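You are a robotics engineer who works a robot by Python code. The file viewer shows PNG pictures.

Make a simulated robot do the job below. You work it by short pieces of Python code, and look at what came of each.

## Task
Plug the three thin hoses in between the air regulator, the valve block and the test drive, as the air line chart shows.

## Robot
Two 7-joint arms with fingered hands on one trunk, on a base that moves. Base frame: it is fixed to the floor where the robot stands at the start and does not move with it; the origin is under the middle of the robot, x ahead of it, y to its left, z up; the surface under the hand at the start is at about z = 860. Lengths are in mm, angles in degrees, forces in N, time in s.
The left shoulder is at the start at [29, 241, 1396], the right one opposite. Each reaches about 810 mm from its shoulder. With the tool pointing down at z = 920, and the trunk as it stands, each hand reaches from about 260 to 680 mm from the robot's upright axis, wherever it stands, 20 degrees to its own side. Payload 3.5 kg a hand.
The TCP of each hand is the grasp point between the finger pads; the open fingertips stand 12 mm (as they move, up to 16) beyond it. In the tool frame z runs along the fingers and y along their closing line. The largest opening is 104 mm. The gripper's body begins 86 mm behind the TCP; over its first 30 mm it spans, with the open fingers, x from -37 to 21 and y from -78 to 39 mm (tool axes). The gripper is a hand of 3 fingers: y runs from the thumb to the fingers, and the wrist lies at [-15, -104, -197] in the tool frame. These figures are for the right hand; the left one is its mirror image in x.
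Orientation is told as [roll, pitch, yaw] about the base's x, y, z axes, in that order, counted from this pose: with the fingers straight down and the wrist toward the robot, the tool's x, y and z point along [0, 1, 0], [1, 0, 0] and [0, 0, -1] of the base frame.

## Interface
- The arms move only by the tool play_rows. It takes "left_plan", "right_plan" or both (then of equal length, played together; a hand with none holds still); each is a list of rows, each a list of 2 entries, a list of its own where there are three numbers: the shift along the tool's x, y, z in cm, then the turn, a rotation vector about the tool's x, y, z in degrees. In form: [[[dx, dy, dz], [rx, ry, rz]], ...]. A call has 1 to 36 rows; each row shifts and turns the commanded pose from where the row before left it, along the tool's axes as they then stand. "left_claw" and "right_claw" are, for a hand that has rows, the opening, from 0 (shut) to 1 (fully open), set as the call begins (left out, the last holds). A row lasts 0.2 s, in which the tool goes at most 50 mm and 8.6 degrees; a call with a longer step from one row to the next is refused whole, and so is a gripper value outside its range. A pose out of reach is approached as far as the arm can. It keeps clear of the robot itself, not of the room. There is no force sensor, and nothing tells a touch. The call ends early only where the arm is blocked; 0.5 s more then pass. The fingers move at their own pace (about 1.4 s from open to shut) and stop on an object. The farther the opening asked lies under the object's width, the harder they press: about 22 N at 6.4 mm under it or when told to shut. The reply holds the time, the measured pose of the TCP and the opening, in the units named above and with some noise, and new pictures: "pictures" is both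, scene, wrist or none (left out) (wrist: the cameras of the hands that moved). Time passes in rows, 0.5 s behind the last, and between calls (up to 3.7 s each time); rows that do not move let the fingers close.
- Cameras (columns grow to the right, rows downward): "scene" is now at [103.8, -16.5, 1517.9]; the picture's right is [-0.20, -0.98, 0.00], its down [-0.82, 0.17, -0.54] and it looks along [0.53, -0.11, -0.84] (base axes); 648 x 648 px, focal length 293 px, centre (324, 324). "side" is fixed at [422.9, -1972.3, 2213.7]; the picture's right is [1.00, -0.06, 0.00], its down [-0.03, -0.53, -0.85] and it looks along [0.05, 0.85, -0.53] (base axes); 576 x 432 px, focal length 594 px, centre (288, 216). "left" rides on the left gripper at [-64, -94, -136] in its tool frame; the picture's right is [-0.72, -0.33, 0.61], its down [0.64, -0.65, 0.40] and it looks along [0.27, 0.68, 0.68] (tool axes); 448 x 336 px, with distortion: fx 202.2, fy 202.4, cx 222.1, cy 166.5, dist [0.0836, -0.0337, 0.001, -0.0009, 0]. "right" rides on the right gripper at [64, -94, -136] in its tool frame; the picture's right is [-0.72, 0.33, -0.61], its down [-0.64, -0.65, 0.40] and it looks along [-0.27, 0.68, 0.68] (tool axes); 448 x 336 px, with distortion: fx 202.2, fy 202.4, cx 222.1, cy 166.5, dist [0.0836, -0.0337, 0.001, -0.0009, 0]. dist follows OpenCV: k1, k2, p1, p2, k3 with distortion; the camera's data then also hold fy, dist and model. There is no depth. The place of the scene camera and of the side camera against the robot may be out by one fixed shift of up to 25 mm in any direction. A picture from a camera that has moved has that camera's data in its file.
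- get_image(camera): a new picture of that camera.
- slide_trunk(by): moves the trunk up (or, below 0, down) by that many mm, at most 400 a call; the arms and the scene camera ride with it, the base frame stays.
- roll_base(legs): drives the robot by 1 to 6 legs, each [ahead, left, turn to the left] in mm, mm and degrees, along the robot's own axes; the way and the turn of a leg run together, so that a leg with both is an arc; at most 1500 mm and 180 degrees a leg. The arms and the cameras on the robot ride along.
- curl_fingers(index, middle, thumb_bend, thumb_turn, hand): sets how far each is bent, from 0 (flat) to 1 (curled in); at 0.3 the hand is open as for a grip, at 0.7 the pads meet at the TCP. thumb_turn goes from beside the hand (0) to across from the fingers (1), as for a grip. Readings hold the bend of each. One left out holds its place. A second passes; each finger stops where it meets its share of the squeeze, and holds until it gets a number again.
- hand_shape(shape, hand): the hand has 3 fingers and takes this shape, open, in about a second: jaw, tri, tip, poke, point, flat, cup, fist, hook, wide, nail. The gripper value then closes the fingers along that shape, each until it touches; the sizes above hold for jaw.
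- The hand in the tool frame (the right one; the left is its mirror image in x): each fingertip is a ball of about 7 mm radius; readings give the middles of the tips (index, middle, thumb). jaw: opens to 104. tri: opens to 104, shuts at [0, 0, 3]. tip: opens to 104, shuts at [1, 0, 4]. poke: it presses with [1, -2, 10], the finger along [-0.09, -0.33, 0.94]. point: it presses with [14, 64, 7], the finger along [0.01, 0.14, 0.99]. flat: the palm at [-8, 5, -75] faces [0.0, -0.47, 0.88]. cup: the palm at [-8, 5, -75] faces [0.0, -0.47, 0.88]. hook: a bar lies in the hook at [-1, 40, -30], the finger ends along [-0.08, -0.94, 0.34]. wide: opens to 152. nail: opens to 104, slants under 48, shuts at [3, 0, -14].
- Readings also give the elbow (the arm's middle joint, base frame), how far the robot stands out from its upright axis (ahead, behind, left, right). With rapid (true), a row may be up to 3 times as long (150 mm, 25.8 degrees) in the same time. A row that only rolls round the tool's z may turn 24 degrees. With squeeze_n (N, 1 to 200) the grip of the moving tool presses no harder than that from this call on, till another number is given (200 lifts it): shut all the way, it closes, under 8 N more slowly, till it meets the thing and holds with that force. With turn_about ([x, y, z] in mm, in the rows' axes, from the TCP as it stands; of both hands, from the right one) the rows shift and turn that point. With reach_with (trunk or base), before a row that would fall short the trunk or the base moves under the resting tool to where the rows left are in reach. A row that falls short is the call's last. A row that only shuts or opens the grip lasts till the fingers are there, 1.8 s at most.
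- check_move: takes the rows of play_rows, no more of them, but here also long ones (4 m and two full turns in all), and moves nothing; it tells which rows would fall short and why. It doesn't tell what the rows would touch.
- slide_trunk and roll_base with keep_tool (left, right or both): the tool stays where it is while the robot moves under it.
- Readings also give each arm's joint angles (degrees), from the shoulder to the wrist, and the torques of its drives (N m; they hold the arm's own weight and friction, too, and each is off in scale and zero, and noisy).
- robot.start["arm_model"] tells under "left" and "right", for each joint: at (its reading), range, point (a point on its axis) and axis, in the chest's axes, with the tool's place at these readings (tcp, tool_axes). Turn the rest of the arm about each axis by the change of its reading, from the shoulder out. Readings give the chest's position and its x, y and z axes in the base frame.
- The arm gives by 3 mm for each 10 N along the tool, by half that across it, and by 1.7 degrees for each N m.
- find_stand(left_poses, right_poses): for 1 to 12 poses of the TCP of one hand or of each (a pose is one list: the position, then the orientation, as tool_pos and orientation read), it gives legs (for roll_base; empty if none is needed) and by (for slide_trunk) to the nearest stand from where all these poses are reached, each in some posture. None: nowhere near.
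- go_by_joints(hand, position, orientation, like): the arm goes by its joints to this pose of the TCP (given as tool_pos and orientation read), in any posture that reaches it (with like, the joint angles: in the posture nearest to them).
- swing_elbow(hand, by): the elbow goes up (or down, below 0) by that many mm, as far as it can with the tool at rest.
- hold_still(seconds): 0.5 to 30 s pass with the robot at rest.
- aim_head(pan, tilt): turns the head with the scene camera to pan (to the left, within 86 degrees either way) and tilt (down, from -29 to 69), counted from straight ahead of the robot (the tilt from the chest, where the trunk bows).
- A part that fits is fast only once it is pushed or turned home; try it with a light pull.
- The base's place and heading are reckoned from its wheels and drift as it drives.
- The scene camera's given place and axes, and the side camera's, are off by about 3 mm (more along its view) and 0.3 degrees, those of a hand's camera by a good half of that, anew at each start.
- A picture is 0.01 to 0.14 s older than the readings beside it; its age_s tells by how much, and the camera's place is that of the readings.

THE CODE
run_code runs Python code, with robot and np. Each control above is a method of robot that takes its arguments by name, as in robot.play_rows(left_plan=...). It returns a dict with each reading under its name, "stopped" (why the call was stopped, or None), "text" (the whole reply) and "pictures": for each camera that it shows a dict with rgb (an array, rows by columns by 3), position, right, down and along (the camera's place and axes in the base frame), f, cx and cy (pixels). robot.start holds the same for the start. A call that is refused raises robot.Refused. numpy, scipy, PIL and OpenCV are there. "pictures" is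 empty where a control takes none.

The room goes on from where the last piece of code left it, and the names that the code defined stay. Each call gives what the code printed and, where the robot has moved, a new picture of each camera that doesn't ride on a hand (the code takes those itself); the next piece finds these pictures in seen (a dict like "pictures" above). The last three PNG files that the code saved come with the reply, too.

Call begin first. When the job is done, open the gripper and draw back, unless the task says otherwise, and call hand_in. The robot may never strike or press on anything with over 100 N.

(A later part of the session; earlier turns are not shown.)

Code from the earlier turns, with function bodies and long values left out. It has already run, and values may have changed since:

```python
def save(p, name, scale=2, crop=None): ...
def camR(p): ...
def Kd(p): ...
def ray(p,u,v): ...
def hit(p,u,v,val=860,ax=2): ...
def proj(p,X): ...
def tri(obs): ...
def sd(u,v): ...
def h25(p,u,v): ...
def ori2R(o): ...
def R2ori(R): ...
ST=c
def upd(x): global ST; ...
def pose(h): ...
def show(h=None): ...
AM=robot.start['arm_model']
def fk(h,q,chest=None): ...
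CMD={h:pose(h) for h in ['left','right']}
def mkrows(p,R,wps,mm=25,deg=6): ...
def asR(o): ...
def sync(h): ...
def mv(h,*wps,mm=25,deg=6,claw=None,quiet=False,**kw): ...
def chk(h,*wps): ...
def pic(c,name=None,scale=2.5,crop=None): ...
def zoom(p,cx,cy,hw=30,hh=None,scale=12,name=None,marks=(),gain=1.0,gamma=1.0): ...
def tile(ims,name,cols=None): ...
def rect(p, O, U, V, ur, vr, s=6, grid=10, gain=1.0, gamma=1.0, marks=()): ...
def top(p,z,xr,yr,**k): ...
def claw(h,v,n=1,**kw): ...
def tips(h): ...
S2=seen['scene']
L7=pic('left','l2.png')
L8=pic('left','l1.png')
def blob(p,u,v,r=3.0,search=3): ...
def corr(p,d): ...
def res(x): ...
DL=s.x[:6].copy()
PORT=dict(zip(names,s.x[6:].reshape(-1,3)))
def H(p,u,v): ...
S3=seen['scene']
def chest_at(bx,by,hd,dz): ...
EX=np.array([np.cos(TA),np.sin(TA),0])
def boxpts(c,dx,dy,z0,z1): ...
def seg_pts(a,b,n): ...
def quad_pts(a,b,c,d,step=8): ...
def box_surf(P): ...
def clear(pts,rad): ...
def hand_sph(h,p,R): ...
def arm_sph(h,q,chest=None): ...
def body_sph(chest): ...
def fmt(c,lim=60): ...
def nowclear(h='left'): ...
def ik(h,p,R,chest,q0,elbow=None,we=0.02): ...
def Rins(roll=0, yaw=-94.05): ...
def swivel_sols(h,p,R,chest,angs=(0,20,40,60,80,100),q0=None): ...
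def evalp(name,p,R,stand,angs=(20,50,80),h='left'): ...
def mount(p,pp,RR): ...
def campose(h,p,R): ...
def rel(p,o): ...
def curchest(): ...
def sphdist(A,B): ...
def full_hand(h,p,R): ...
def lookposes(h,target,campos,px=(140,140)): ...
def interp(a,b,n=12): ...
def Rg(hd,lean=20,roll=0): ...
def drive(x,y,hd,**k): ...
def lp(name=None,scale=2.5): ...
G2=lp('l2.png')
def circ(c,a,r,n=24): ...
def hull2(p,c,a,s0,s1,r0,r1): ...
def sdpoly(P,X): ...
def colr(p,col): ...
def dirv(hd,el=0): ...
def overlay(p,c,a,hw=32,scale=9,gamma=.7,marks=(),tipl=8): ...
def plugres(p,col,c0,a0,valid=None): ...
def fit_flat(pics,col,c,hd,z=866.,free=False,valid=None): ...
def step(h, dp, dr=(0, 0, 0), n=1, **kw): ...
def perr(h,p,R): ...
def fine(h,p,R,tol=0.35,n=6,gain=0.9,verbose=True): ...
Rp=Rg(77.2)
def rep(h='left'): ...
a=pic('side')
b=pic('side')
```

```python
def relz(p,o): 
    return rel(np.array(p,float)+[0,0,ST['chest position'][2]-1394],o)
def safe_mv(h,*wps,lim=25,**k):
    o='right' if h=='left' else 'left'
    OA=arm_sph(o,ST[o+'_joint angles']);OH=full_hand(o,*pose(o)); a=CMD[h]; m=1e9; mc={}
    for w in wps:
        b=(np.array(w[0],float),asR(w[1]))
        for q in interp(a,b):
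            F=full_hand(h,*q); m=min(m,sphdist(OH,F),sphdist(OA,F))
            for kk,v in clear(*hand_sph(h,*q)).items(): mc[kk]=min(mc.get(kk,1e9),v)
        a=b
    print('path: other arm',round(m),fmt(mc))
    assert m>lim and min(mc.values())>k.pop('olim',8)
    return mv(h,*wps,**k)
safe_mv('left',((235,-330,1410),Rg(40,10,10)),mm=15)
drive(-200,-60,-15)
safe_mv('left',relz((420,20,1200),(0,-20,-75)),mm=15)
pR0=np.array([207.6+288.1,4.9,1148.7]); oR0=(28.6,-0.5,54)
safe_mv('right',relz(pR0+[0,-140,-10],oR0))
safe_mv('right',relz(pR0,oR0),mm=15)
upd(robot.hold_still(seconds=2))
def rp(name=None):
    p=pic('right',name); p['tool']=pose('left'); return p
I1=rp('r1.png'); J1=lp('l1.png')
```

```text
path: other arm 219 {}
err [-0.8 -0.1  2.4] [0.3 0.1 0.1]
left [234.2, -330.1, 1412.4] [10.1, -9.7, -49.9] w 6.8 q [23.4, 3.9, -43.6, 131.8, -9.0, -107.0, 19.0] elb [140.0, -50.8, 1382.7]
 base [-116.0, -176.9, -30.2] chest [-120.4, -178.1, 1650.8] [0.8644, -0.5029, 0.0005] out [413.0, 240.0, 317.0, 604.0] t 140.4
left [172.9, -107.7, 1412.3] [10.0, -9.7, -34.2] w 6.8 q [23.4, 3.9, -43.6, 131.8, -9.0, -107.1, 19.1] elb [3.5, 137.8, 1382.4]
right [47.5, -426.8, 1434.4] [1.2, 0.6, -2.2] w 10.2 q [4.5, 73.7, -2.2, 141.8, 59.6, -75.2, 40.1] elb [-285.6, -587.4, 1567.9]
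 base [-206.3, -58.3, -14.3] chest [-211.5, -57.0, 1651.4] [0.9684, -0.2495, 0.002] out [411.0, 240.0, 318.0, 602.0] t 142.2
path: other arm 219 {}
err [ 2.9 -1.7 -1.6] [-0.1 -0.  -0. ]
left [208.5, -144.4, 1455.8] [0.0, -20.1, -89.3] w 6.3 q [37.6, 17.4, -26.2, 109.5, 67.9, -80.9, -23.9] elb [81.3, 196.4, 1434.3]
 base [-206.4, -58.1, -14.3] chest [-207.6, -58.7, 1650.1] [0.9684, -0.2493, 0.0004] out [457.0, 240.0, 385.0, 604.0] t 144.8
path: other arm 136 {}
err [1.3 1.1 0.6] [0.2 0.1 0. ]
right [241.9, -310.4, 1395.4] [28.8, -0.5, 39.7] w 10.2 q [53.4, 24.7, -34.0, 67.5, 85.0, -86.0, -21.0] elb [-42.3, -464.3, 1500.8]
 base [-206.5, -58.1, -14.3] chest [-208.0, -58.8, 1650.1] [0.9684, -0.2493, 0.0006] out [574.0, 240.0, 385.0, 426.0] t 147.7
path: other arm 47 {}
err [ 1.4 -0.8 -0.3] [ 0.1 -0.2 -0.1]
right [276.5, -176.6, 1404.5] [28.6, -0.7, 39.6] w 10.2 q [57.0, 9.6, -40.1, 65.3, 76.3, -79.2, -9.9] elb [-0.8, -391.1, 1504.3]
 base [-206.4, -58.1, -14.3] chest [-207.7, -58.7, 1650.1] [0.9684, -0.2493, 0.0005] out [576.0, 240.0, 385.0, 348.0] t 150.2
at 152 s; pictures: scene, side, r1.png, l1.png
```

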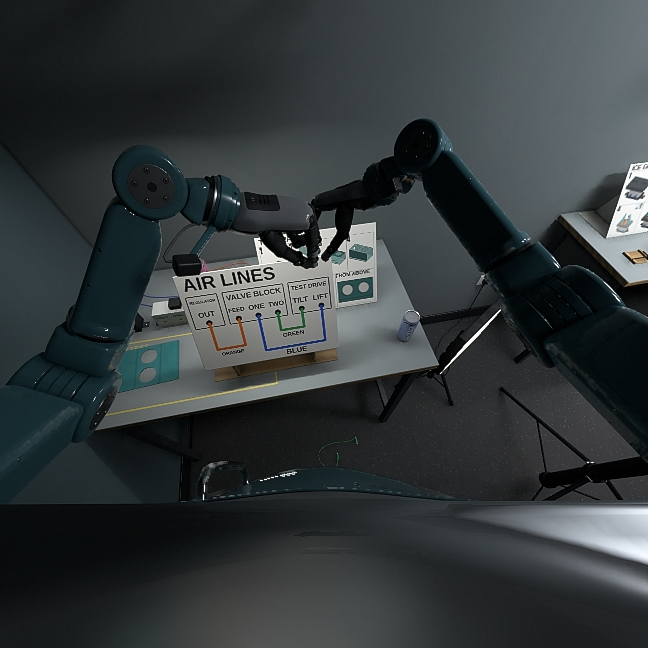

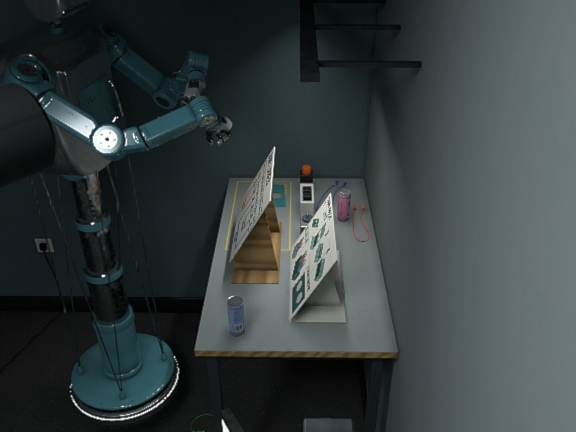

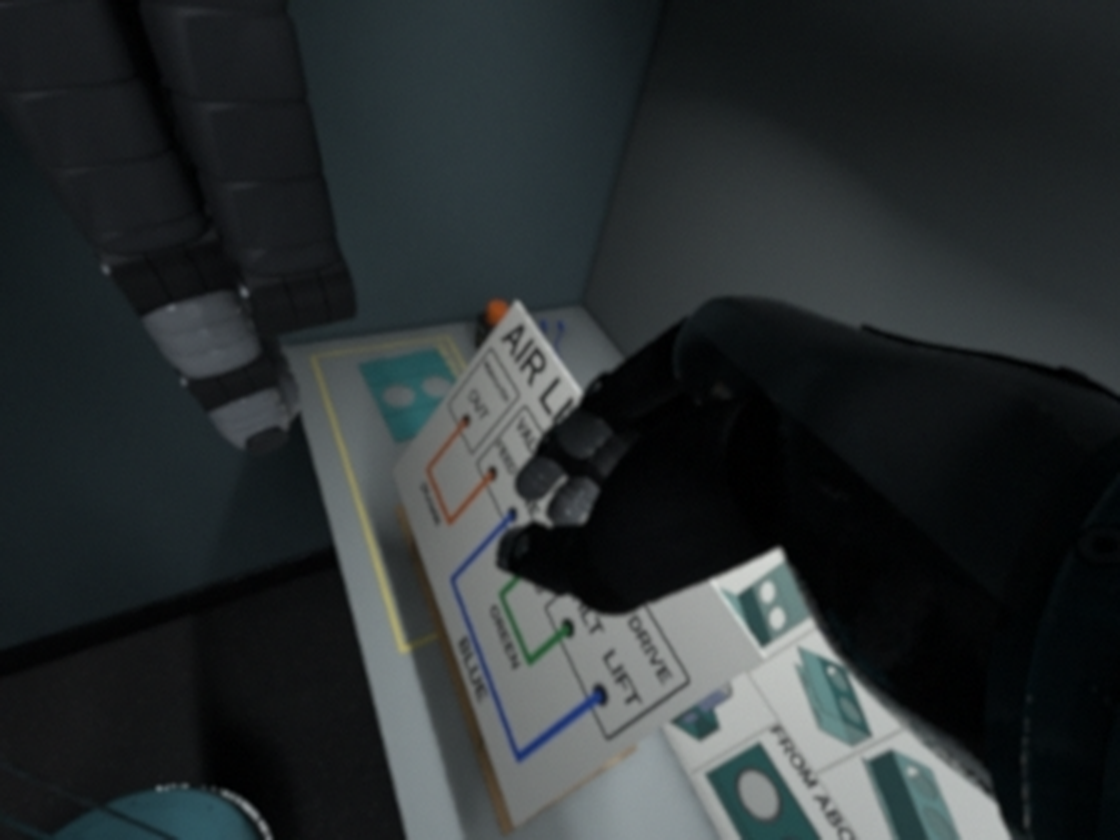

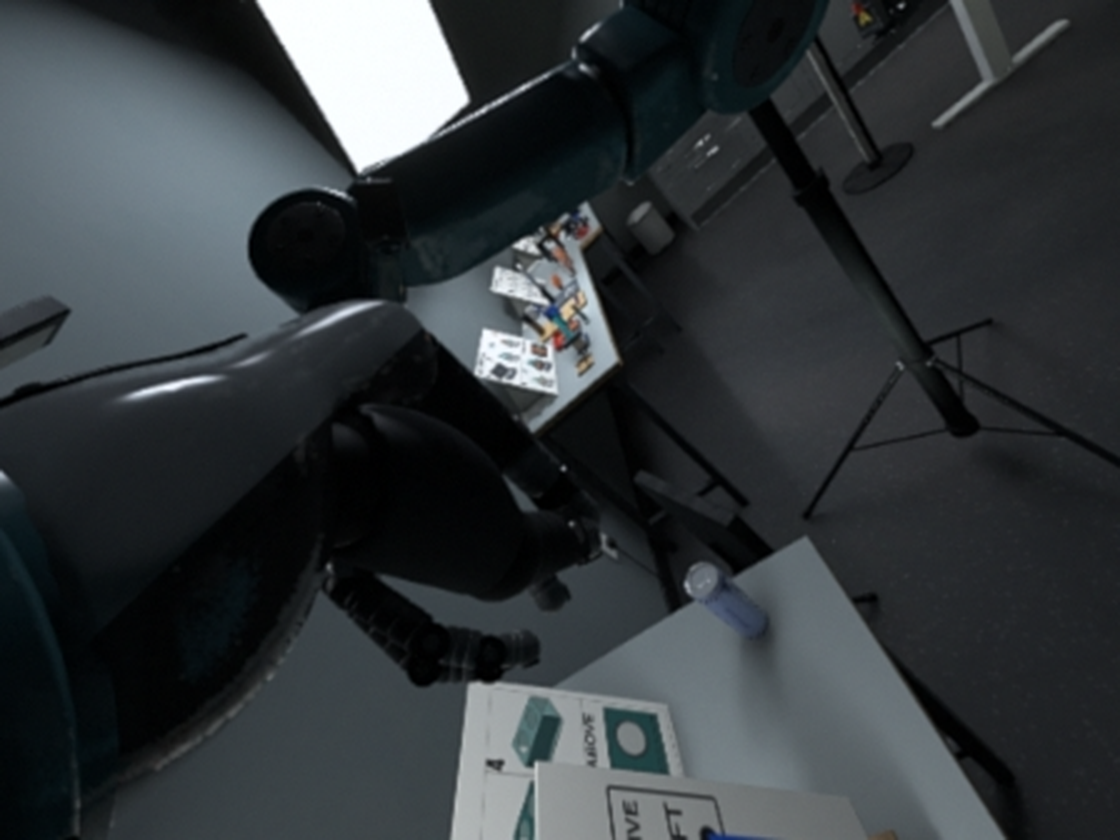

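```python
show(); tips('left')
S6=seen['scene']; SD6=seen['side']
zoom(S6,338,452,30,scale=14,name='t.png',gamma=.6)
print([hit(S6,u,v,5) for u,v in [(355,440),(337,458),(322,448),(340,443)]], hit(SD6,205,415,5))
for z in (10,30,60,100,150):
    for o in [(0,0,0),(0,28,0)]:
        x=robot.find_stand(right_poses=[[100,-400,z,*o]]); print(z,o,x['text'][:300])
```

```text
left [206.4, -145.3, 1456.1] [0.0, -20.1, -89.3] w 0.2 q [37.6, 17.4, -26.2, 109.6, 67.9, -80.9, -23.9] elb [81.3, 196.4, 1434.3]
right [276.4, -176.7, 1404.5] [28.6, -0.7, 39.6] w 10.2 q [57.0, 9.6, -40.1, 65.4, 76.3, -79.1, -9.9] elb [-0.8, -391.1, 1504.3]
 base [-206.4, -58.1, -14.3] chest [-207.7, -58.6, 1650.1] [0.9684, -0.2493, 0.0005] out [576.0, 240.0, 385.0, 348.0] t 152.2
left tip 0.2 [0.7, 1.0, 0.7, 1.0] [[-2.4, 3.0, 4.0], [7.5, -2.8, -58.8], [2.0, -5.0, 2.2]]
[array([ 183.6, -342.3,    5. ]), array([ 118.3, -216.7,    5. ]), array([ 189.4, -148.9,    5. ]), array([ 189.6, -254.7,    5. ])] [ 146.1 -133.4    5. ]
10 (0, 0, 0) legs: None
by: None
10 (0, 28, 0) legs: None
by: None
30 (0, 0, 0) legs: None
by: None
30 (0, 28, 0) legs: None
by: None
60 (0, 0, 0) legs: None
by: None
60 (0, 28, 0) legs: None
by: None
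100 (0, 0, 0) legs: None
by: None
100 (0, 28, 0) legs: None
by: None
150 (0, 0, 0) legs: None
by: None
150 (0, 28, 0) legs: None
by: None
at 152 s; pictures: scene, side, t.png
```

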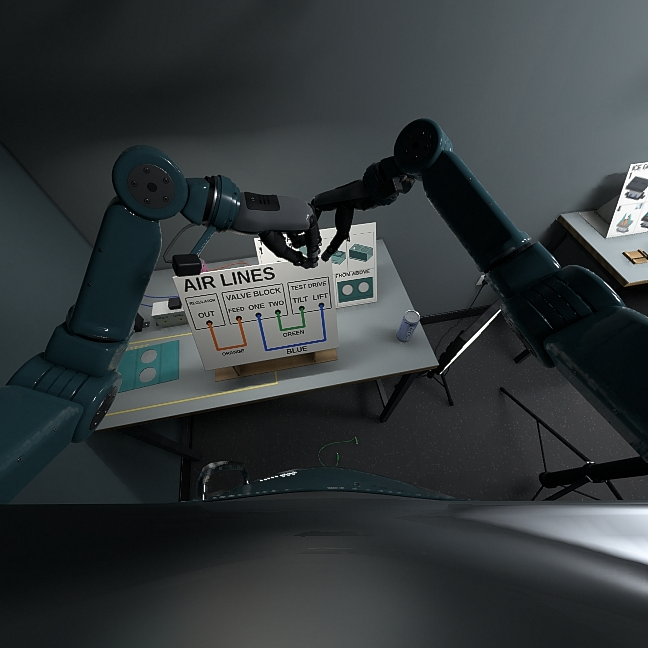

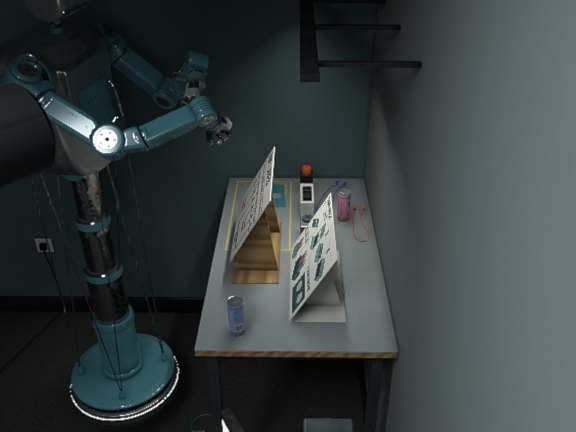

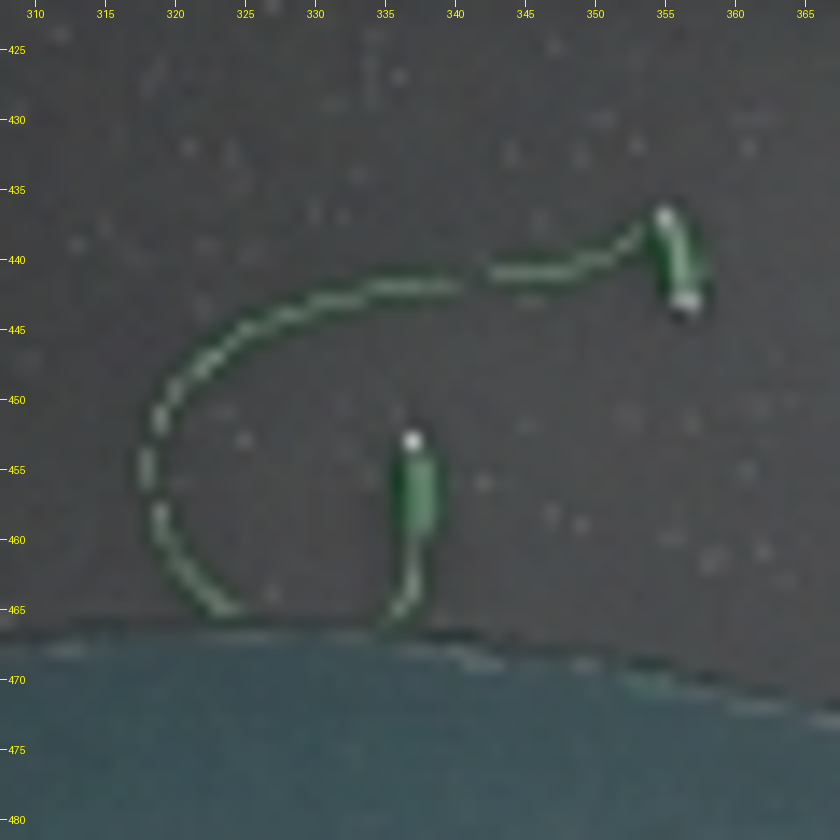

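```python
for z in (120,160,200,250,300,400):
    for o in [(0,0,0),(0,28,0),(0,28,-90)]:
        x=robot.find_stand(right_poses=[[-100,-400,z,*o]]); print(z,o,x['text'][:200].replace('\n',' '))
for h in ('left','right'):
    P_=np.array(AM[h]['point']); print(np.linalg.norm(P_[3]-P_[1]),np.linalg.norm(P_[5]-P_[3]),np.linalg.norm(AM[h]['tcp']-P_[5]))
    sx=1 if h=='left' else -1
    for q4 in (2,10,20,30):
        t,R,Pp,_=fk(h,[0,0,0,q4,0,0,0],(np.zeros(3),np.eye(3))); print(q4,t,Pp[5],np.linalg.norm(Pp[5]-Pp[1]),R2ori(R))
print(ori2R((0,28,0))@np.array([-15,-104,-197]))
```

```text
120 (0, 0, 0) legs: None by: None
120 (0, 28, 0) legs: None by: None
120 (0, 28, -90) legs: None by: None
160 (0, 0, 0) legs: None by: None
160 (0, 28, 0) legs: None by: None
160 (0, 28, -90) legs: None by: None
200 (0, 0, 0) legs: [[-75.0, -75.0, 0.0]] by: -700.0
200 (0, 28, 0) legs: [] by: -700.0
200 (0, 28, -90) legs: [] by: -700.0
250 (0, 0, 0) legs: [[-75.0, -75.0, 0.0]] by: -700.0
250 (0, 28, 0) legs: [] by: -700.0
250 (0, 28, -90) legs: [] by: -700.0
300 (0, 0, 0) legs: [] by: -700.0
300 (0, 28, 0) legs: [] by: -700.0
300 (0, 28, -90) legs: [] by: -700.0
400 (0, 0, 0) legs: [] by: -600.0
400 (0, 28, 0) legs: [] by: -600.0
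400 (0, 28, -90) legs: [] by: -600.0
303.02910751279325 279.8839223678274 223.6663139589867
2 [   2.1  225.4 -802.3] [  29.7  240.5 -580.9] 580.9833840275818 [-0. 35. -0.]
10 [  72.3  225.4 -803.9] [  68.7  240.5 -580.8] 582.8744415408951 [-0. 27. -0.]
20 [ 159.1  225.4 -792.2] [ 116.9  240.5 -573.1] 581.2514691637512 [-0. 17. -0.]
30 [ 242.6  225.4 -765.6] [ 163.   240.5 -557.1] 575.2118902585669 [-0.  7. -0.]
303.0290085123865 279.86378829709287 223.63941960218014
2 [   2.2 -225.5 -802.3] [  29.7 -240.5 -580.9] 580.9685452562738 [-0. 35. -0.]
10 [  72.4 -225.5 -803.9] [  68.8 -240.5 -580.8] 582.856858816798 [-0. 27. -0.]
20 [ 159.2 -225.5 -792.1] [ 116.9 -240.5 -573.1] 581.2305911014588 [-0. 17. -0.]
30 [ 242.7 -225.5 -765.5] [ 163.  -240.5 -557.1] 575.1878900097767 [-0.  7. -0.]
[  0.7 -15.  222.8]
at 152 s; pictures: scene, side
```

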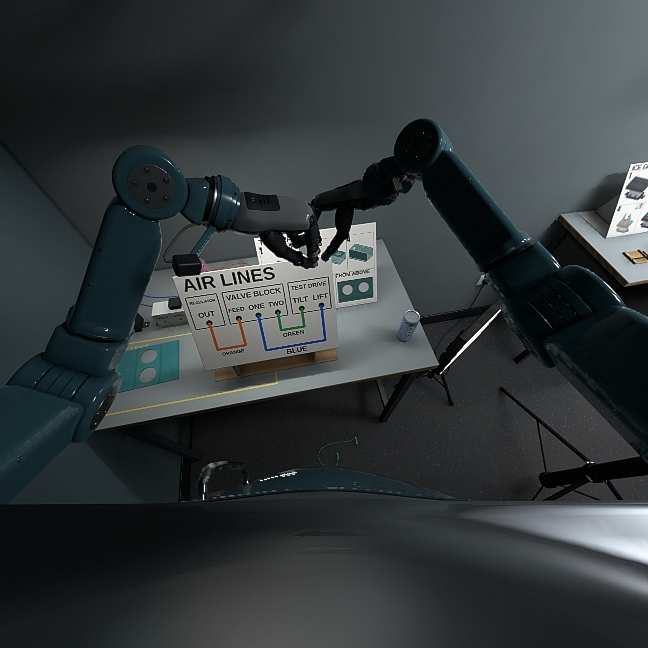

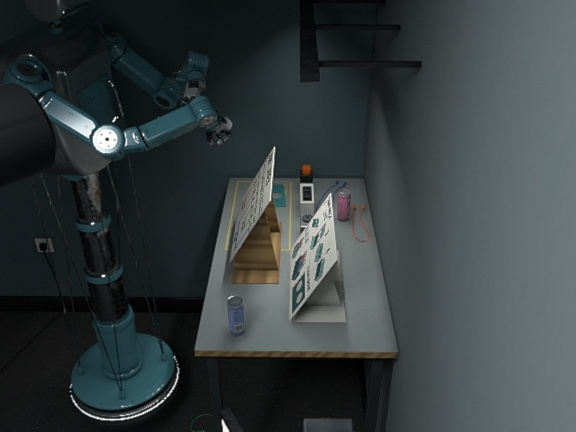

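```python
safe_mv('right',relz(pR0+[0,-140,-10],oR0),relz((430,-300,1200),(0,-10,10)))
safe_mv('left',relz((430,260,1200),(0,-10,-10)))
drive(-480,-100,0)
upd(robot.slide_trunk(by=-380)); show()
upd(robot.slide_trunk(by=-200)); show()
upd(robot.slide_trunk(by=ST['trunk travel left (down, up)'][0])); show(); print(ST['trunk travel left (down, up)'],ST['chest axes'])
sync('left');sync('right')
for h in('left','right'): print(fk(h,ST[h+'_joint angles'])[2][1])
```

```text
path: other arm 47 {}
err [ 1.1 -2.3 -0.1] [ 0.1 -0.1 -0.2]
right [137.3, -457.3, 1456.0] [0.1, -10.1, -4.5] w 10.2 q [23.5, 63.4, -15.9, 130.0, 49.8, -73.7, 35.0] elb [-236.3, -573.1, 1533.1]
 base [-206.4, -58.1, -14.3] chest [-208.5, -57.4, 1649.7] [0.9684, -0.2493, 0.0008] out [482.0, 240.0, 385.0, 584.0] t 155.8
path: other arm 254 {}
err [ 3.4 -2.3 -2.5] [ 0.   0.1 -0.2]
left [277.9, 85.3, 1453.2] [0.0, -9.9, -24.5] w 0.2 q [22.5, 36.0, -6.4, 132.0, 36.0, -95.3, 21.6] elb [32.8, 309.0, 1431.8]
 base [-206.4, -58.1, -14.3] chest [-208.4, -57.2, 1650.4] [0.9684, -0.2493, 0.0005] out [483.0, 240.0, 488.0, 584.0] t 159.1
left [-51.3, 161.9, 1452.2] [-0.1, -10.0, -9.5] w 0.2 q [22.4, 36.0, -6.3, 132.1, 36.1, -95.3, 21.6] elb [-347.7, 318.2, 1431.1]
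right [-46.8, -396.0, 1455.6] [0.1, -9.9, 10.6] w 10.2 q [23.5, 63.3, -16.0, 129.8, 49.8, -73.6, 34.8] elb [-377.3, -606.0, 1534.0]
 base [-486.9, -100.6, 0.6] chest [-482.9, -100.9, 1651.0] [1.0, 0.0085, -0.0004] out [484.0, 240.0, 489.0, 583.0] t 161.7
left [-52.6, 163.3, 1075.7] [0.0, -10.0, -9.5] w 0.2 q [23.7, 44.7, -7.3, 138.5, 40.2, -92.4, 29.8] elb [-338.5, 348.3, 1073.8]
right [-48.7, -396.4, 1077.0] [0.1, -10.0, 10.6] w 10.2 q [20.2, 69.1, -10.5, 136.1, 50.7, -71.2, 39.4] elb [-371.2, -621.7, 1169.8]
 base [-487.0, -100.6, 0.6] chest [-455.7, -101.2, 1272.9] [0.9967, 0.0085, -0.0809] out [483.0, 240.0, 526.0, 596.0] t 167.0
left [-37.4, 161.5, 829.9] [-1.2, -3.3, -9.4] w 0.2 q [24.0, 49.4, -6.0, 143.3, 42.2, -91.2, 34.1] elb [-312.7, 371.1, 874.7]
right [-36.4, -395.7, 848.7] [0.9, -5.7, 10.4] w 10.2 q [6.2, 76.4, 6.6, 143.7, 51.7, -66.9, 45.0] elb [-349.1, -634.5, 992.9]
 base [-487.1, -100.6, 0.6] chest [-390.5, -100.5, 1070.1] [0.9654, 0.0082, -0.2606] out [496.0, 240.0, 543.0, 607.0] t 170.0
left [-23.3, 161.8, 595.0] [-3.2, 9.0, -9.5] w 0.2 q [24.4, 52.0, -7.0, 143.9, 42.8, -89.5, 36.3] elb [-283.8, 378.6, 705.1]
right [-19.6, -396.3, 613.2] [3.2, 7.2, 10.6] w 10.2 q [6.9, 74.0, 7.4, 143.7, 52.1, -68.9, 43.0] elb [-296.2, -627.4, 813.3]
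 base [-487.1, -100.6, 0.6] chest [-314.3, -100.2, 906.8] [0.8813, 0.0075, -0.4725] out [522.0, 240.0, 552.0, 605.0] t 172.7
[0.0, 754.0] [[0.8813, 0.0075, -0.4725], [-0.0085, 1.0, 0.0], [0.4725, 0.004, 0.8813]]
[-298.9  140.4  897.4]
[-294.8 -340.6  897.4]
at 173 s; pictures: scene, side
```

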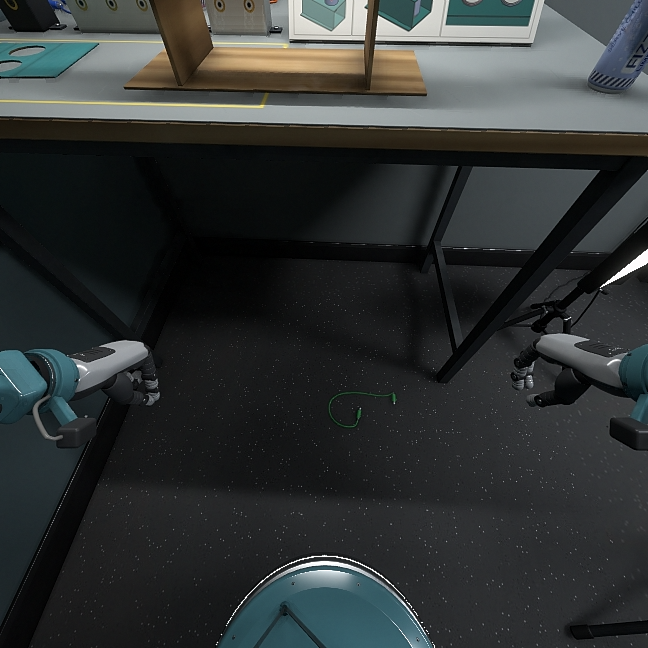

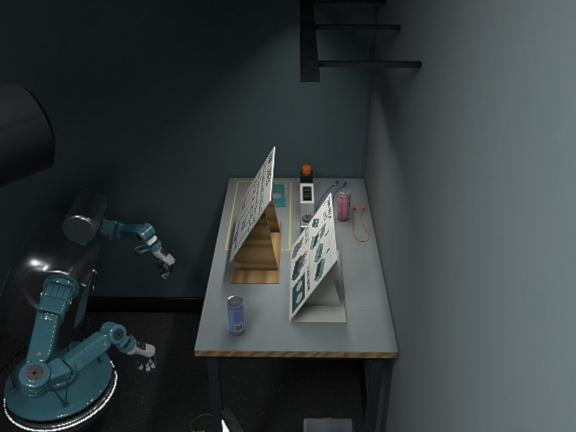

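```python
S7=seen['scene']
W=np.array([-15,-104,-197.])
for b in (0,0.1,0.2,0.3,0.45):
    upd(robot.curl_fingers(index=b,middle=b,thumb_bend=min(1,b+0.5),thumb_turn=1,hand='right'))
    T=np.array(ST['right_fingertips']); print(b,ST['right_bend'],T.tolist(),np.linalg.norm(T-W,axis=1))
for sh in ('flat','point','cup','hook','wide'):
    upd(robot.hand_shape(shape=sh,hand='right'))
    T=np.array(ST['right_fingertips']); print(sh,ST['right_bend'],T.tolist(),np.linalg.norm(T-W,axis=1))
upd(robot.hand_shape(shape='jaw',hand='right'))
top(S7,4,(40,260),(-400,-80),s=3,grid=20,gamma=.6).save('t.png')
```

```text
0 [0.33, 0.31, 0.48, 1.0] [[7.8, 56.7, 3.7], [-10.5, 56.4, 8.6], [0.3, -33.4, 2.7]] [258.1 260.8 212.4]
0.1 [0.13, 0.1, 0.42, 1.0] [[9.4, 79.6, -9.1], [-10.4, 92.3, -7.2], [-0.1, -20.6, 3.7]] [263.8 273.1 217.8]
0.2 [0.21, 0.2, 0.72, 1.0] [[8.7, 70.6, -3.5], [-11.4, 77.1, -0.5], [0.4, -6.2, 2.6]] [261.7 267.2 222.8]
0.3 [0.32, 0.3, 0.83, 1.0] [[6.4, 54.7, 3.9], [-12.1, 59.2, 3.8], [3.6, 10.9, -4.7]] [256.9 258.8 224.8]
0.45 [0.39, 0.45, 1.0, 0.65] [[5.6, 46.7, 5.0], [-11.2, 38.6, 3.8], [16.3, 28.0, -24.0]] [252.9 246.3 219.8]
flat [0.04, 0.03, 0.34, 0.18] [[10.8, 91.7, -19.9], [-11.0, 102.1, -15.6], [42.2, 55.0, -45.3]] [265.2 274.6 227.1]
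point [0.26, 0.96, 0.97, 0.58] [[14.2, 66.4, -2.2], [-9.1, -7.8, -52.0], [18.8, 34.2, -26.6]] [260.5 174.1 222. ]
cup [0.0, 0.03, 0.81, 0.36] [[19.3, 97.7, -26.7], [-9.1, 102.9, -14.5], [51.1, 40.3, -33.4]] [266.2 276.  227.9]
hook [0.58, 0.5, 0.34, 0.13] [[7.7, 34.0, -16.1], [-9.6, 39.1, -8.4], [49.7, 49.4, -43.3]] [228.7 236.8 226.6]
wide [0.17, 0.19, 0.03, 0.78] [[6.7, 79.7, -13.8], [-10.9, 78.0, -11.6], [8.9, -76.9, -9.7]] [260.3 259.8 190.8]
at 185 s; pictures: scene, side, t.png
```

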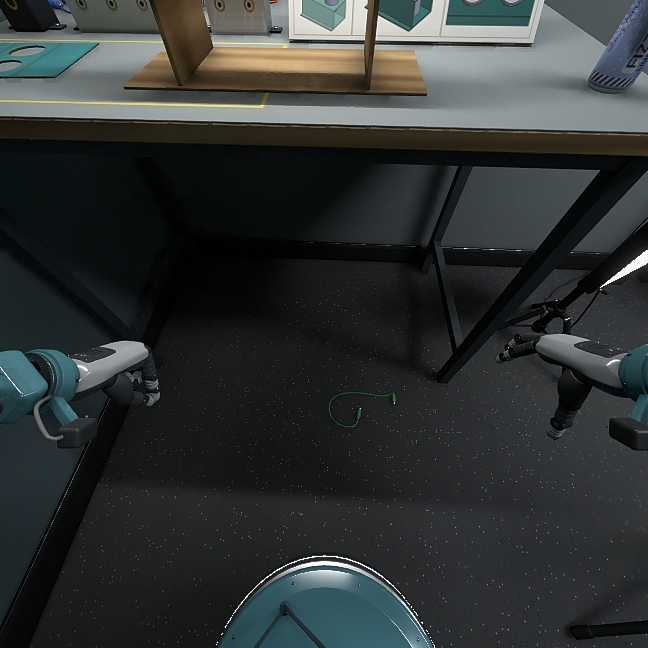

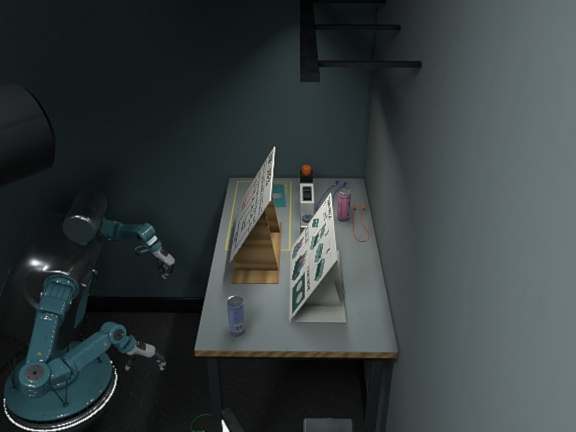

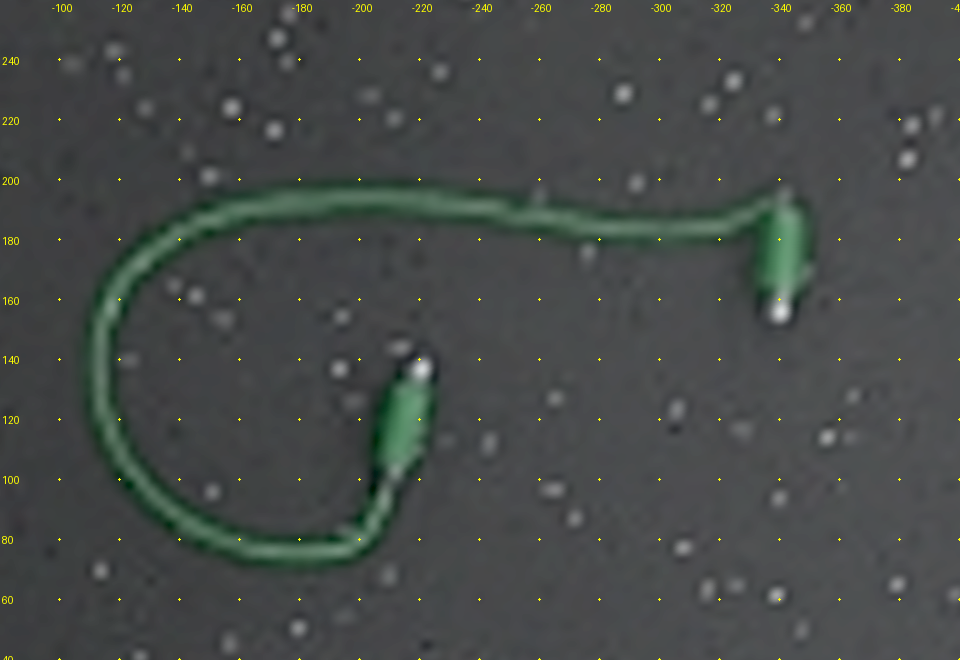

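```python
tile([top(corr(L8,DL),861,(330,580),(230,540),s=3,grid=20,gamma=.8),top(corr(L7,DL),861,(330,580),(230,540),s=3,grid=20,gamma=.8),top(S2,861,(330,580),(230,540),s=3,grid=20,gamma=.8),top(S3,861,(330,580),(230,540),s=3,grid=20,gamma=.8)],'t.png',2)
zoom(S7,55,60,55,30,scale=10,name='r1.png')
zoom(G2,120,100,90,110,scale=5,name='r2.png')
```

```text
at 185 s; pictures: t.png, r1.png, r2.png
```

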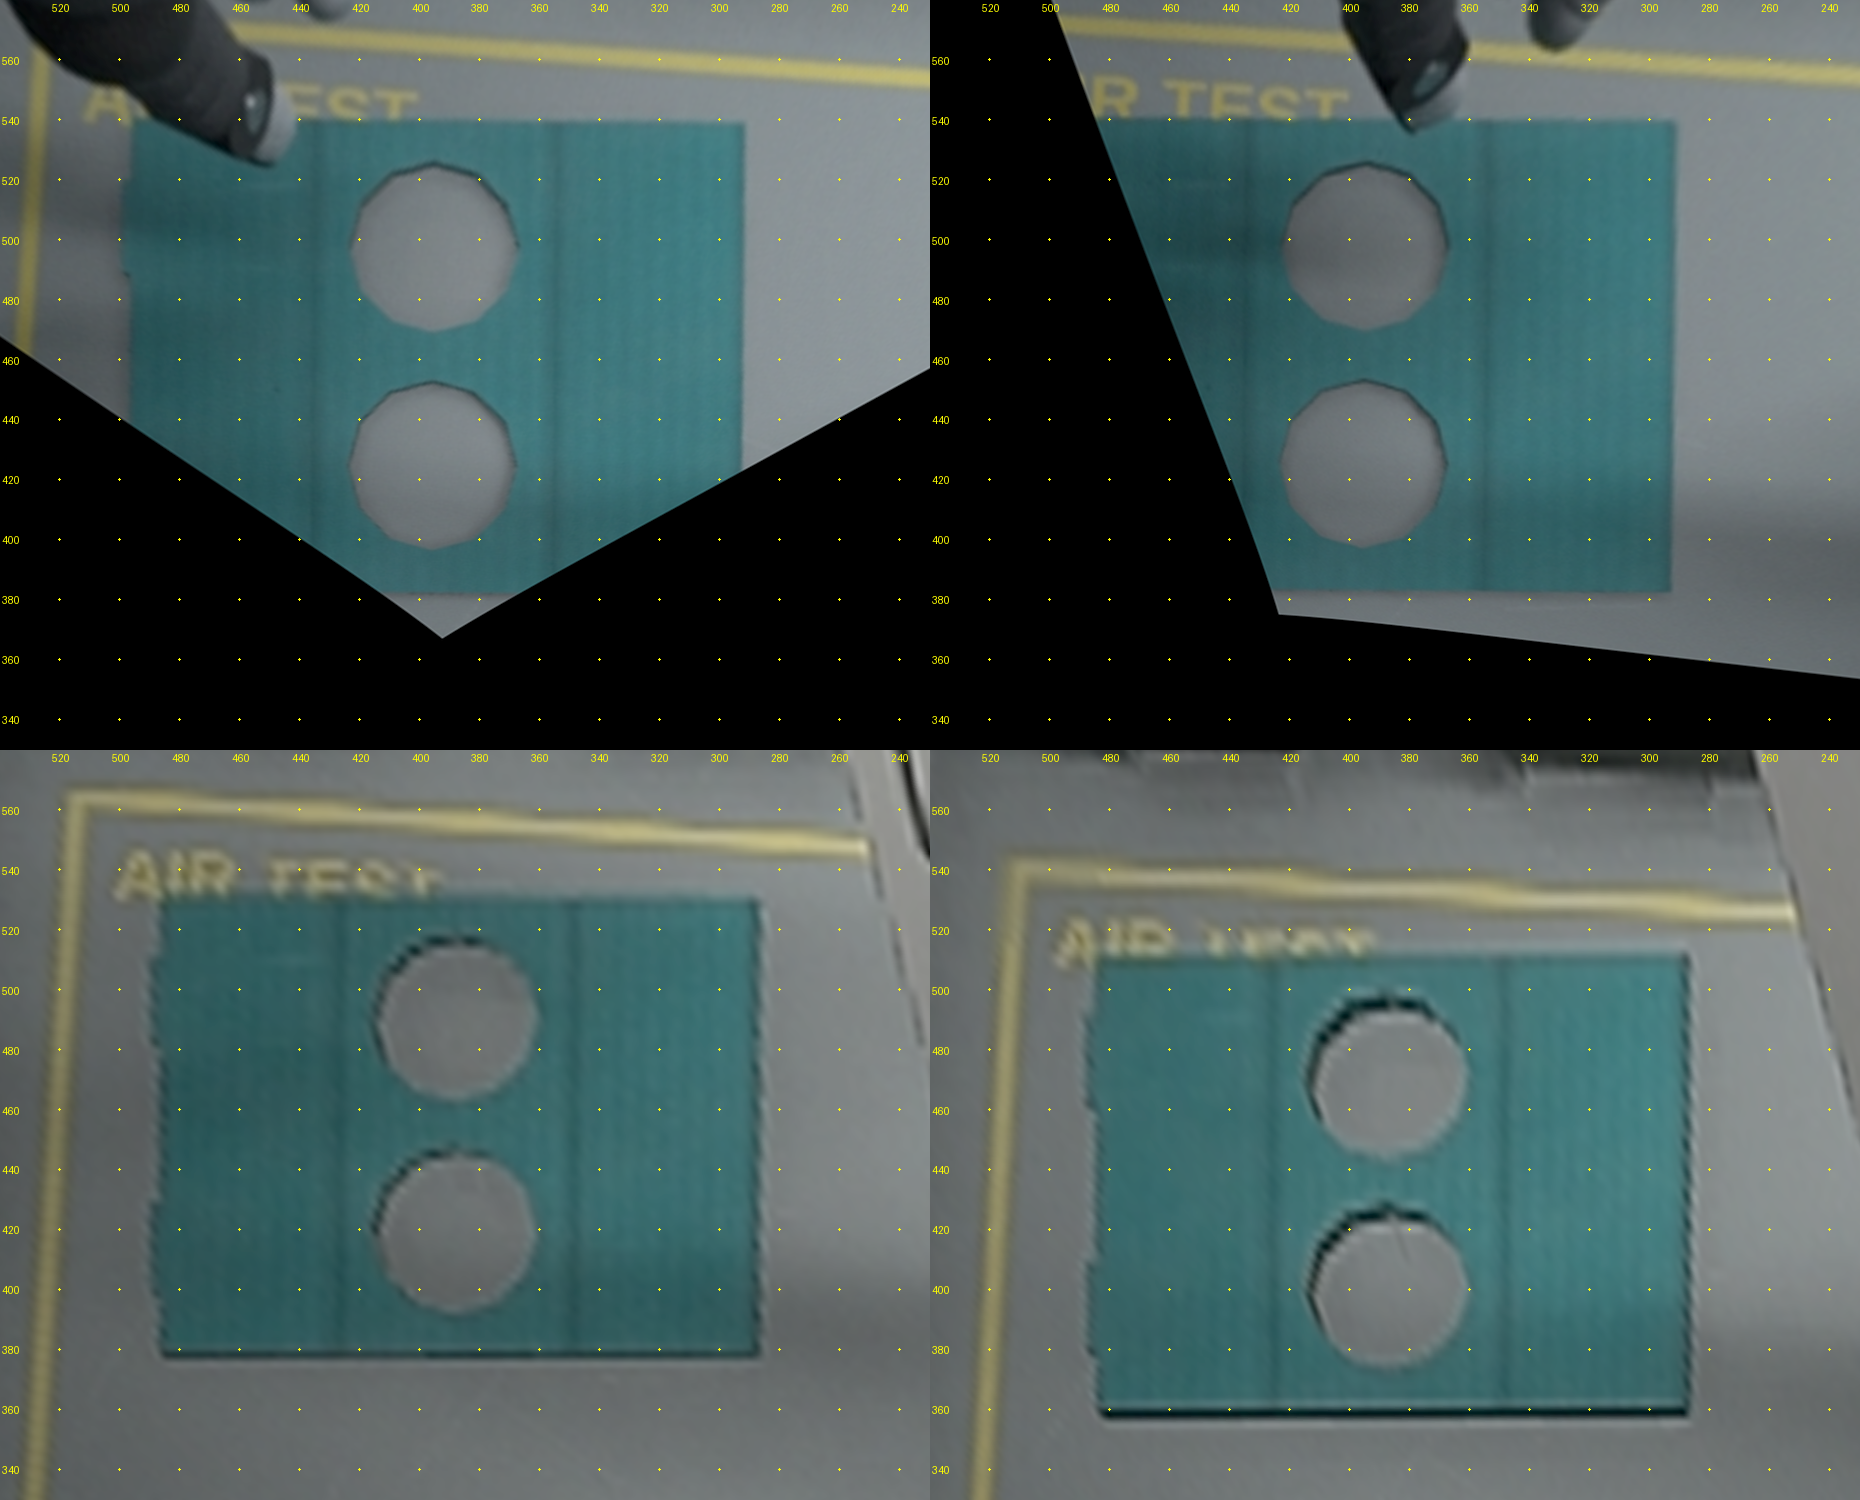

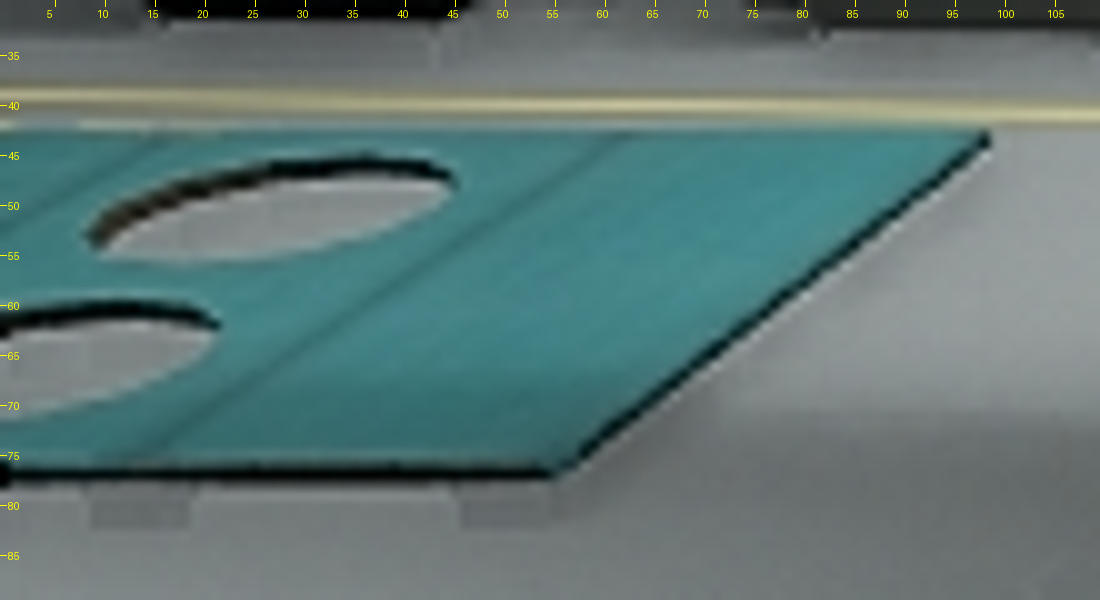

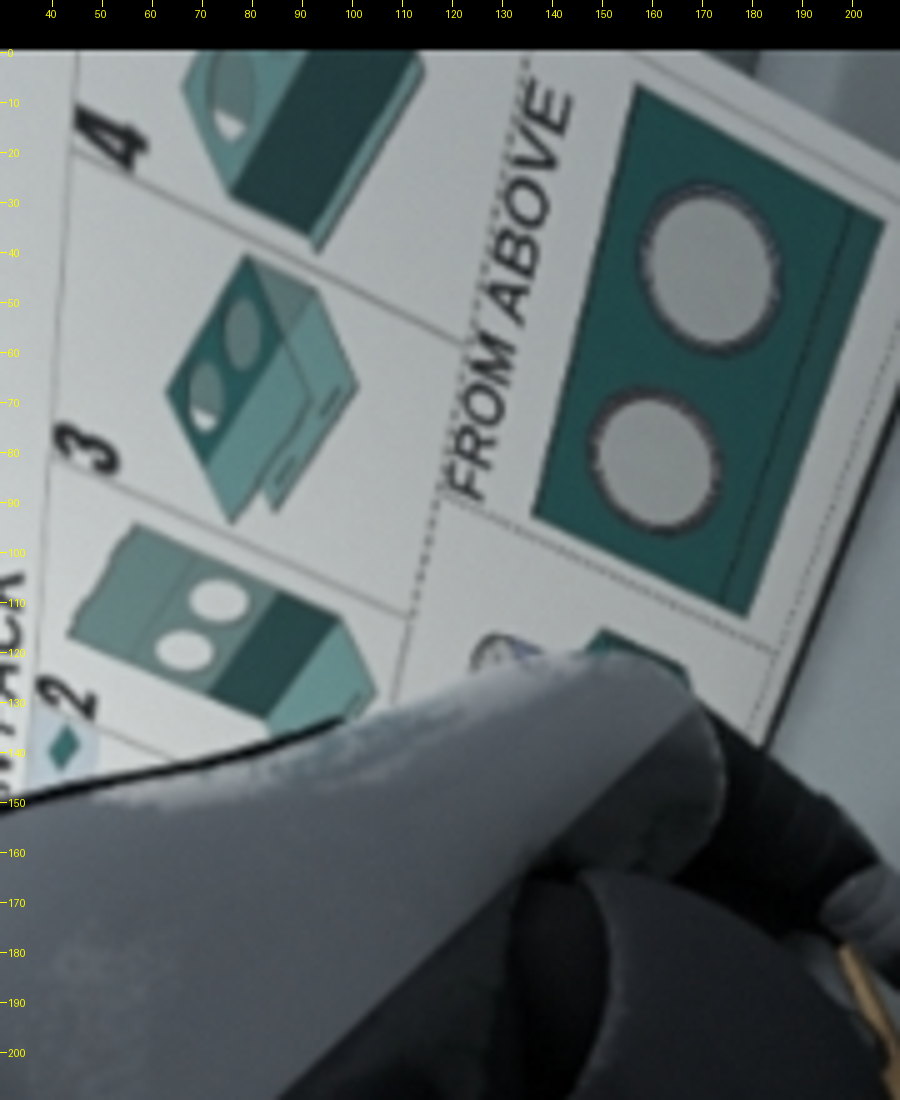

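```python
upd(robot.slide_trunk(by=300)); upd(robot.slide_trunk(by=190)); sync('left');sync('right'); show()
safe_mv('right',relz((400,-300,1100),(0,0,0)))
safe_mv('left',relz((450,240,1150),(0,0,0)))
upd(robot.swing_elbow(hand='left',by=-60)); sync('left'); show('left')
upd(robot.hand_shape(shape='jaw',hand='left'))
drive(-300,80,-15); nowclear()
```

```text
left [-22.8, 163.1, 1083.7] [-3.2, 9.1, -9.5] w 0.2 q [31.6, 42.1, -27.2, 108.9, 44.2, -85.7, 25.4] elb [-319.5, 332.5, 1204.2]
right [-19.5, -396.2, 1100.6] [3.2, 6.8, 10.6] w 99.5 q [31.7, 51.9, -27.5, 110.0, 51.6, -79.1, 24.9] elb [-327.4, -567.4, 1235.0]
 base [-487.0, -100.6, 0.6] chest [-474.5, -101.6, 1392.5] [0.9996, 0.0085, -0.0263] out [544.0, 240.0, 510.0, 548.0] t 192.6
path: other arm 415 {}
err [-0.2 -0.8  0.9] [-0.   0.3 -0.1]
right [-84.1, -397.2, 1099.4] [0.0, 0.3, 0.5] w 99.5 q [14.1, 60.8, -22.0, 131.7, 36.9, -77.9, 47.2] elb [-388.7, -600.3, 1247.0]
 base [-487.0, -100.6, 0.6] chest [-474.5, -101.5, 1392.6] [0.9996, 0.0086, -0.0264] out [522.0, 240.0, 510.0, 575.0] t 193.8
path: other arm 374 {}
err [-1.3 -0.9  0.2] [-0.4 -0.   0. ]
left [-40.8, 143.2, 1148.8] [-0.4, 0.0, 0.6] w 0.2 q [33.0, 41.6, -26.9, 125.7, 33.6, -96.9, 42.1] elb [-311.7, 329.9, 1206.3]
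 base [-487.0, -100.6, 0.6] chest [-474.6, -101.4, 1392.6] [0.9996, 0.0085, -0.0263] out [490.0, 240.0, 506.0, 575.0] t 195.0
left [-40.9, 142.7, 1148.7] [-0.4, 0.2, 0.4] w 0.2 q [25.2, 22.9, -10.9, 125.5, 20.3, -106.2, 22.7] elb [-318.6, 253.1, 1151.0]
 base [-487.0, -100.6, 0.6] chest [-474.7, -101.5, 1395.5] [0.9996, 0.0086, -0.0255] out [490.0, 240.0, 418.0, 575.0] t 196.0
left [200.9, 196.1, 1149.6] [-0.2, 0.2, -15.0] w 97.0 q [25.3, 23.0, -11.2, 125.5, 20.2, -106.2, 22.9] elb [-37.5, 376.6, 1150.1]
right [13.1, -312.9, 1100.0] [0.0, 0.3, -15.0] w 99.5 q [13.9, 60.6, -22.2, 131.4, 36.4, -77.5, 47.1] elb [-336.8, -423.1, 1245.9]
 base [-293.2, 79.0, -14.9] chest [-284.6, 77.2, 1395.7] [0.9656, -0.2586, -0.026] out [524.0, 240.0, 420.0, 574.0] t 199.2
 clear arm {} hand {}
at 199 s; pictures: scene, side
```

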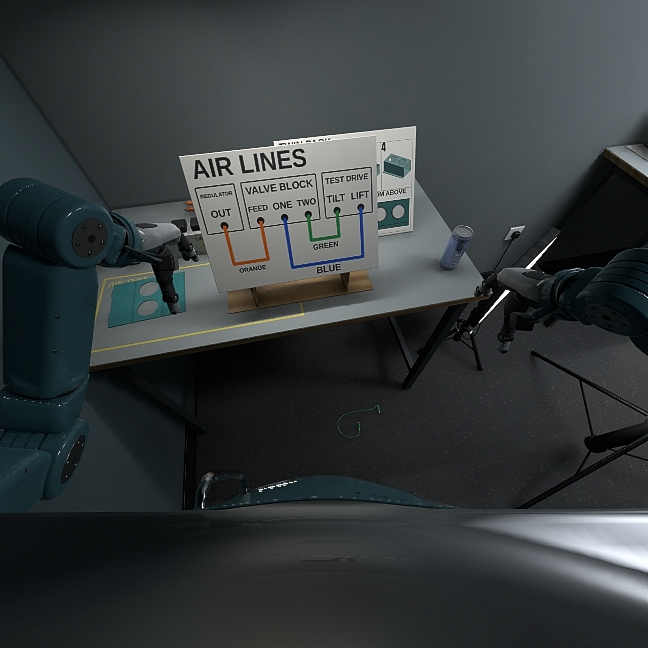

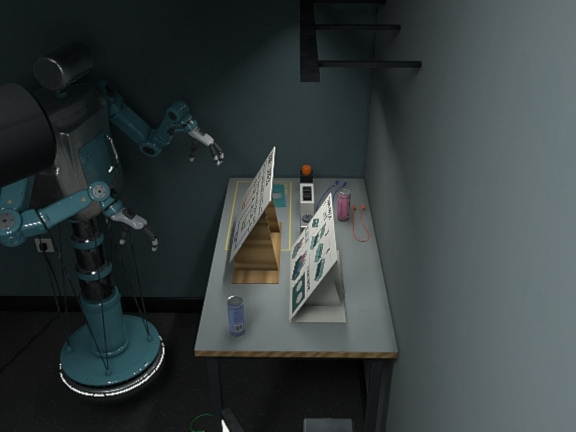

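```python
safe_mv('left',rel((450,330,1120),(0,0,-10)))
drive(-50,130,-22); nowclear()
claw('left',0.8); tips('left')
safe_mv('left',((450,380,960),(0,0,-50))); nowclear()
C1=lp('l1.png')
def ports_in(p,ns,guess=None,r=3):
    out={}
    for n in ns:
        uv=proj(p,(guess or PORT)[n]); out[n]=blob(p,uv[0],uv[1],r,6)
    return out
top(C1,861,(330,640),(180,540),s=3,grid=20,gamma=.8).save('t.png')
```

```text
path: other arm 375 {}
err [-0.5  0.2  2.8] [-0.2 -0.   0.2]
left [226.0, 282.4, 1122.8] [-0.2, -0.1, -24.7] w 97.0 q [16.5, 33.2, 3.6, 117.5, 37.9, -92.2, 4.5] elb [-70.3, 439.9, 1159.4]
 base [-292.9, 79.3, -14.9] chest [-285.1, 76.7, 1395.7] [0.9656, -0.2589, -0.0255] out [527.0, 240.0, 476.0, 575.0] t 202.5
left [493.1, 270.3, 1120.7] [-0.1, -0.1, -31.6] w 97.0 q [16.4, 33.1, 3.4, 117.5, 37.8, -92.1, 4.6] elb [218.4, 463.5, 1161.6]
right [211.6, -295.0, 1101.0] [0.0, 0.4, -21.9] w 99.5 q [13.9, 60.6, -22.2, 131.4, 36.4, -77.5, 47.1] elb [-149.2, -365.3, 1246.4]
 base [-44.6, 132.0, -21.9] chest [-37.0, 128.3, 1396.0] [0.9274, -0.3733, -0.026] out [528.0, 240.0, 476.0, 575.0] t 204.7
 clear arm {'lwall': 57} hand {}
left jaw 84.1 [0.39, 0.38, 0.37, 0.98] [[-5.0, 47.7, 4.7], [10.3, 47.7, 4.1], [-0.3, -49.5, 3.1]]
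path: other arm 477 {'lwall': 56}
err [ 0.8  0.9 -0.6] [-0.2 -0.4  0.1]
left [450.8, 380.9, 959.4] [0.2, -0.4, -49.9] w 84.1 q [-10.2, 35.7, 16.2, 98.8, 60.3, -65.1, -40.1] elb [117.6, 521.4, 1156.2]
 base [-44.2, 132.1, -21.9] chest [-37.4, 128.5, 1396.1] [0.9273, -0.3734, -0.0254] out [474.0, 240.0, 531.0, 575.0] t 208.6
 clear arm {'lwall': 6} hand {'lwall': 55}
at 209 s; pictures: scene, side, l1.png, t.png
```

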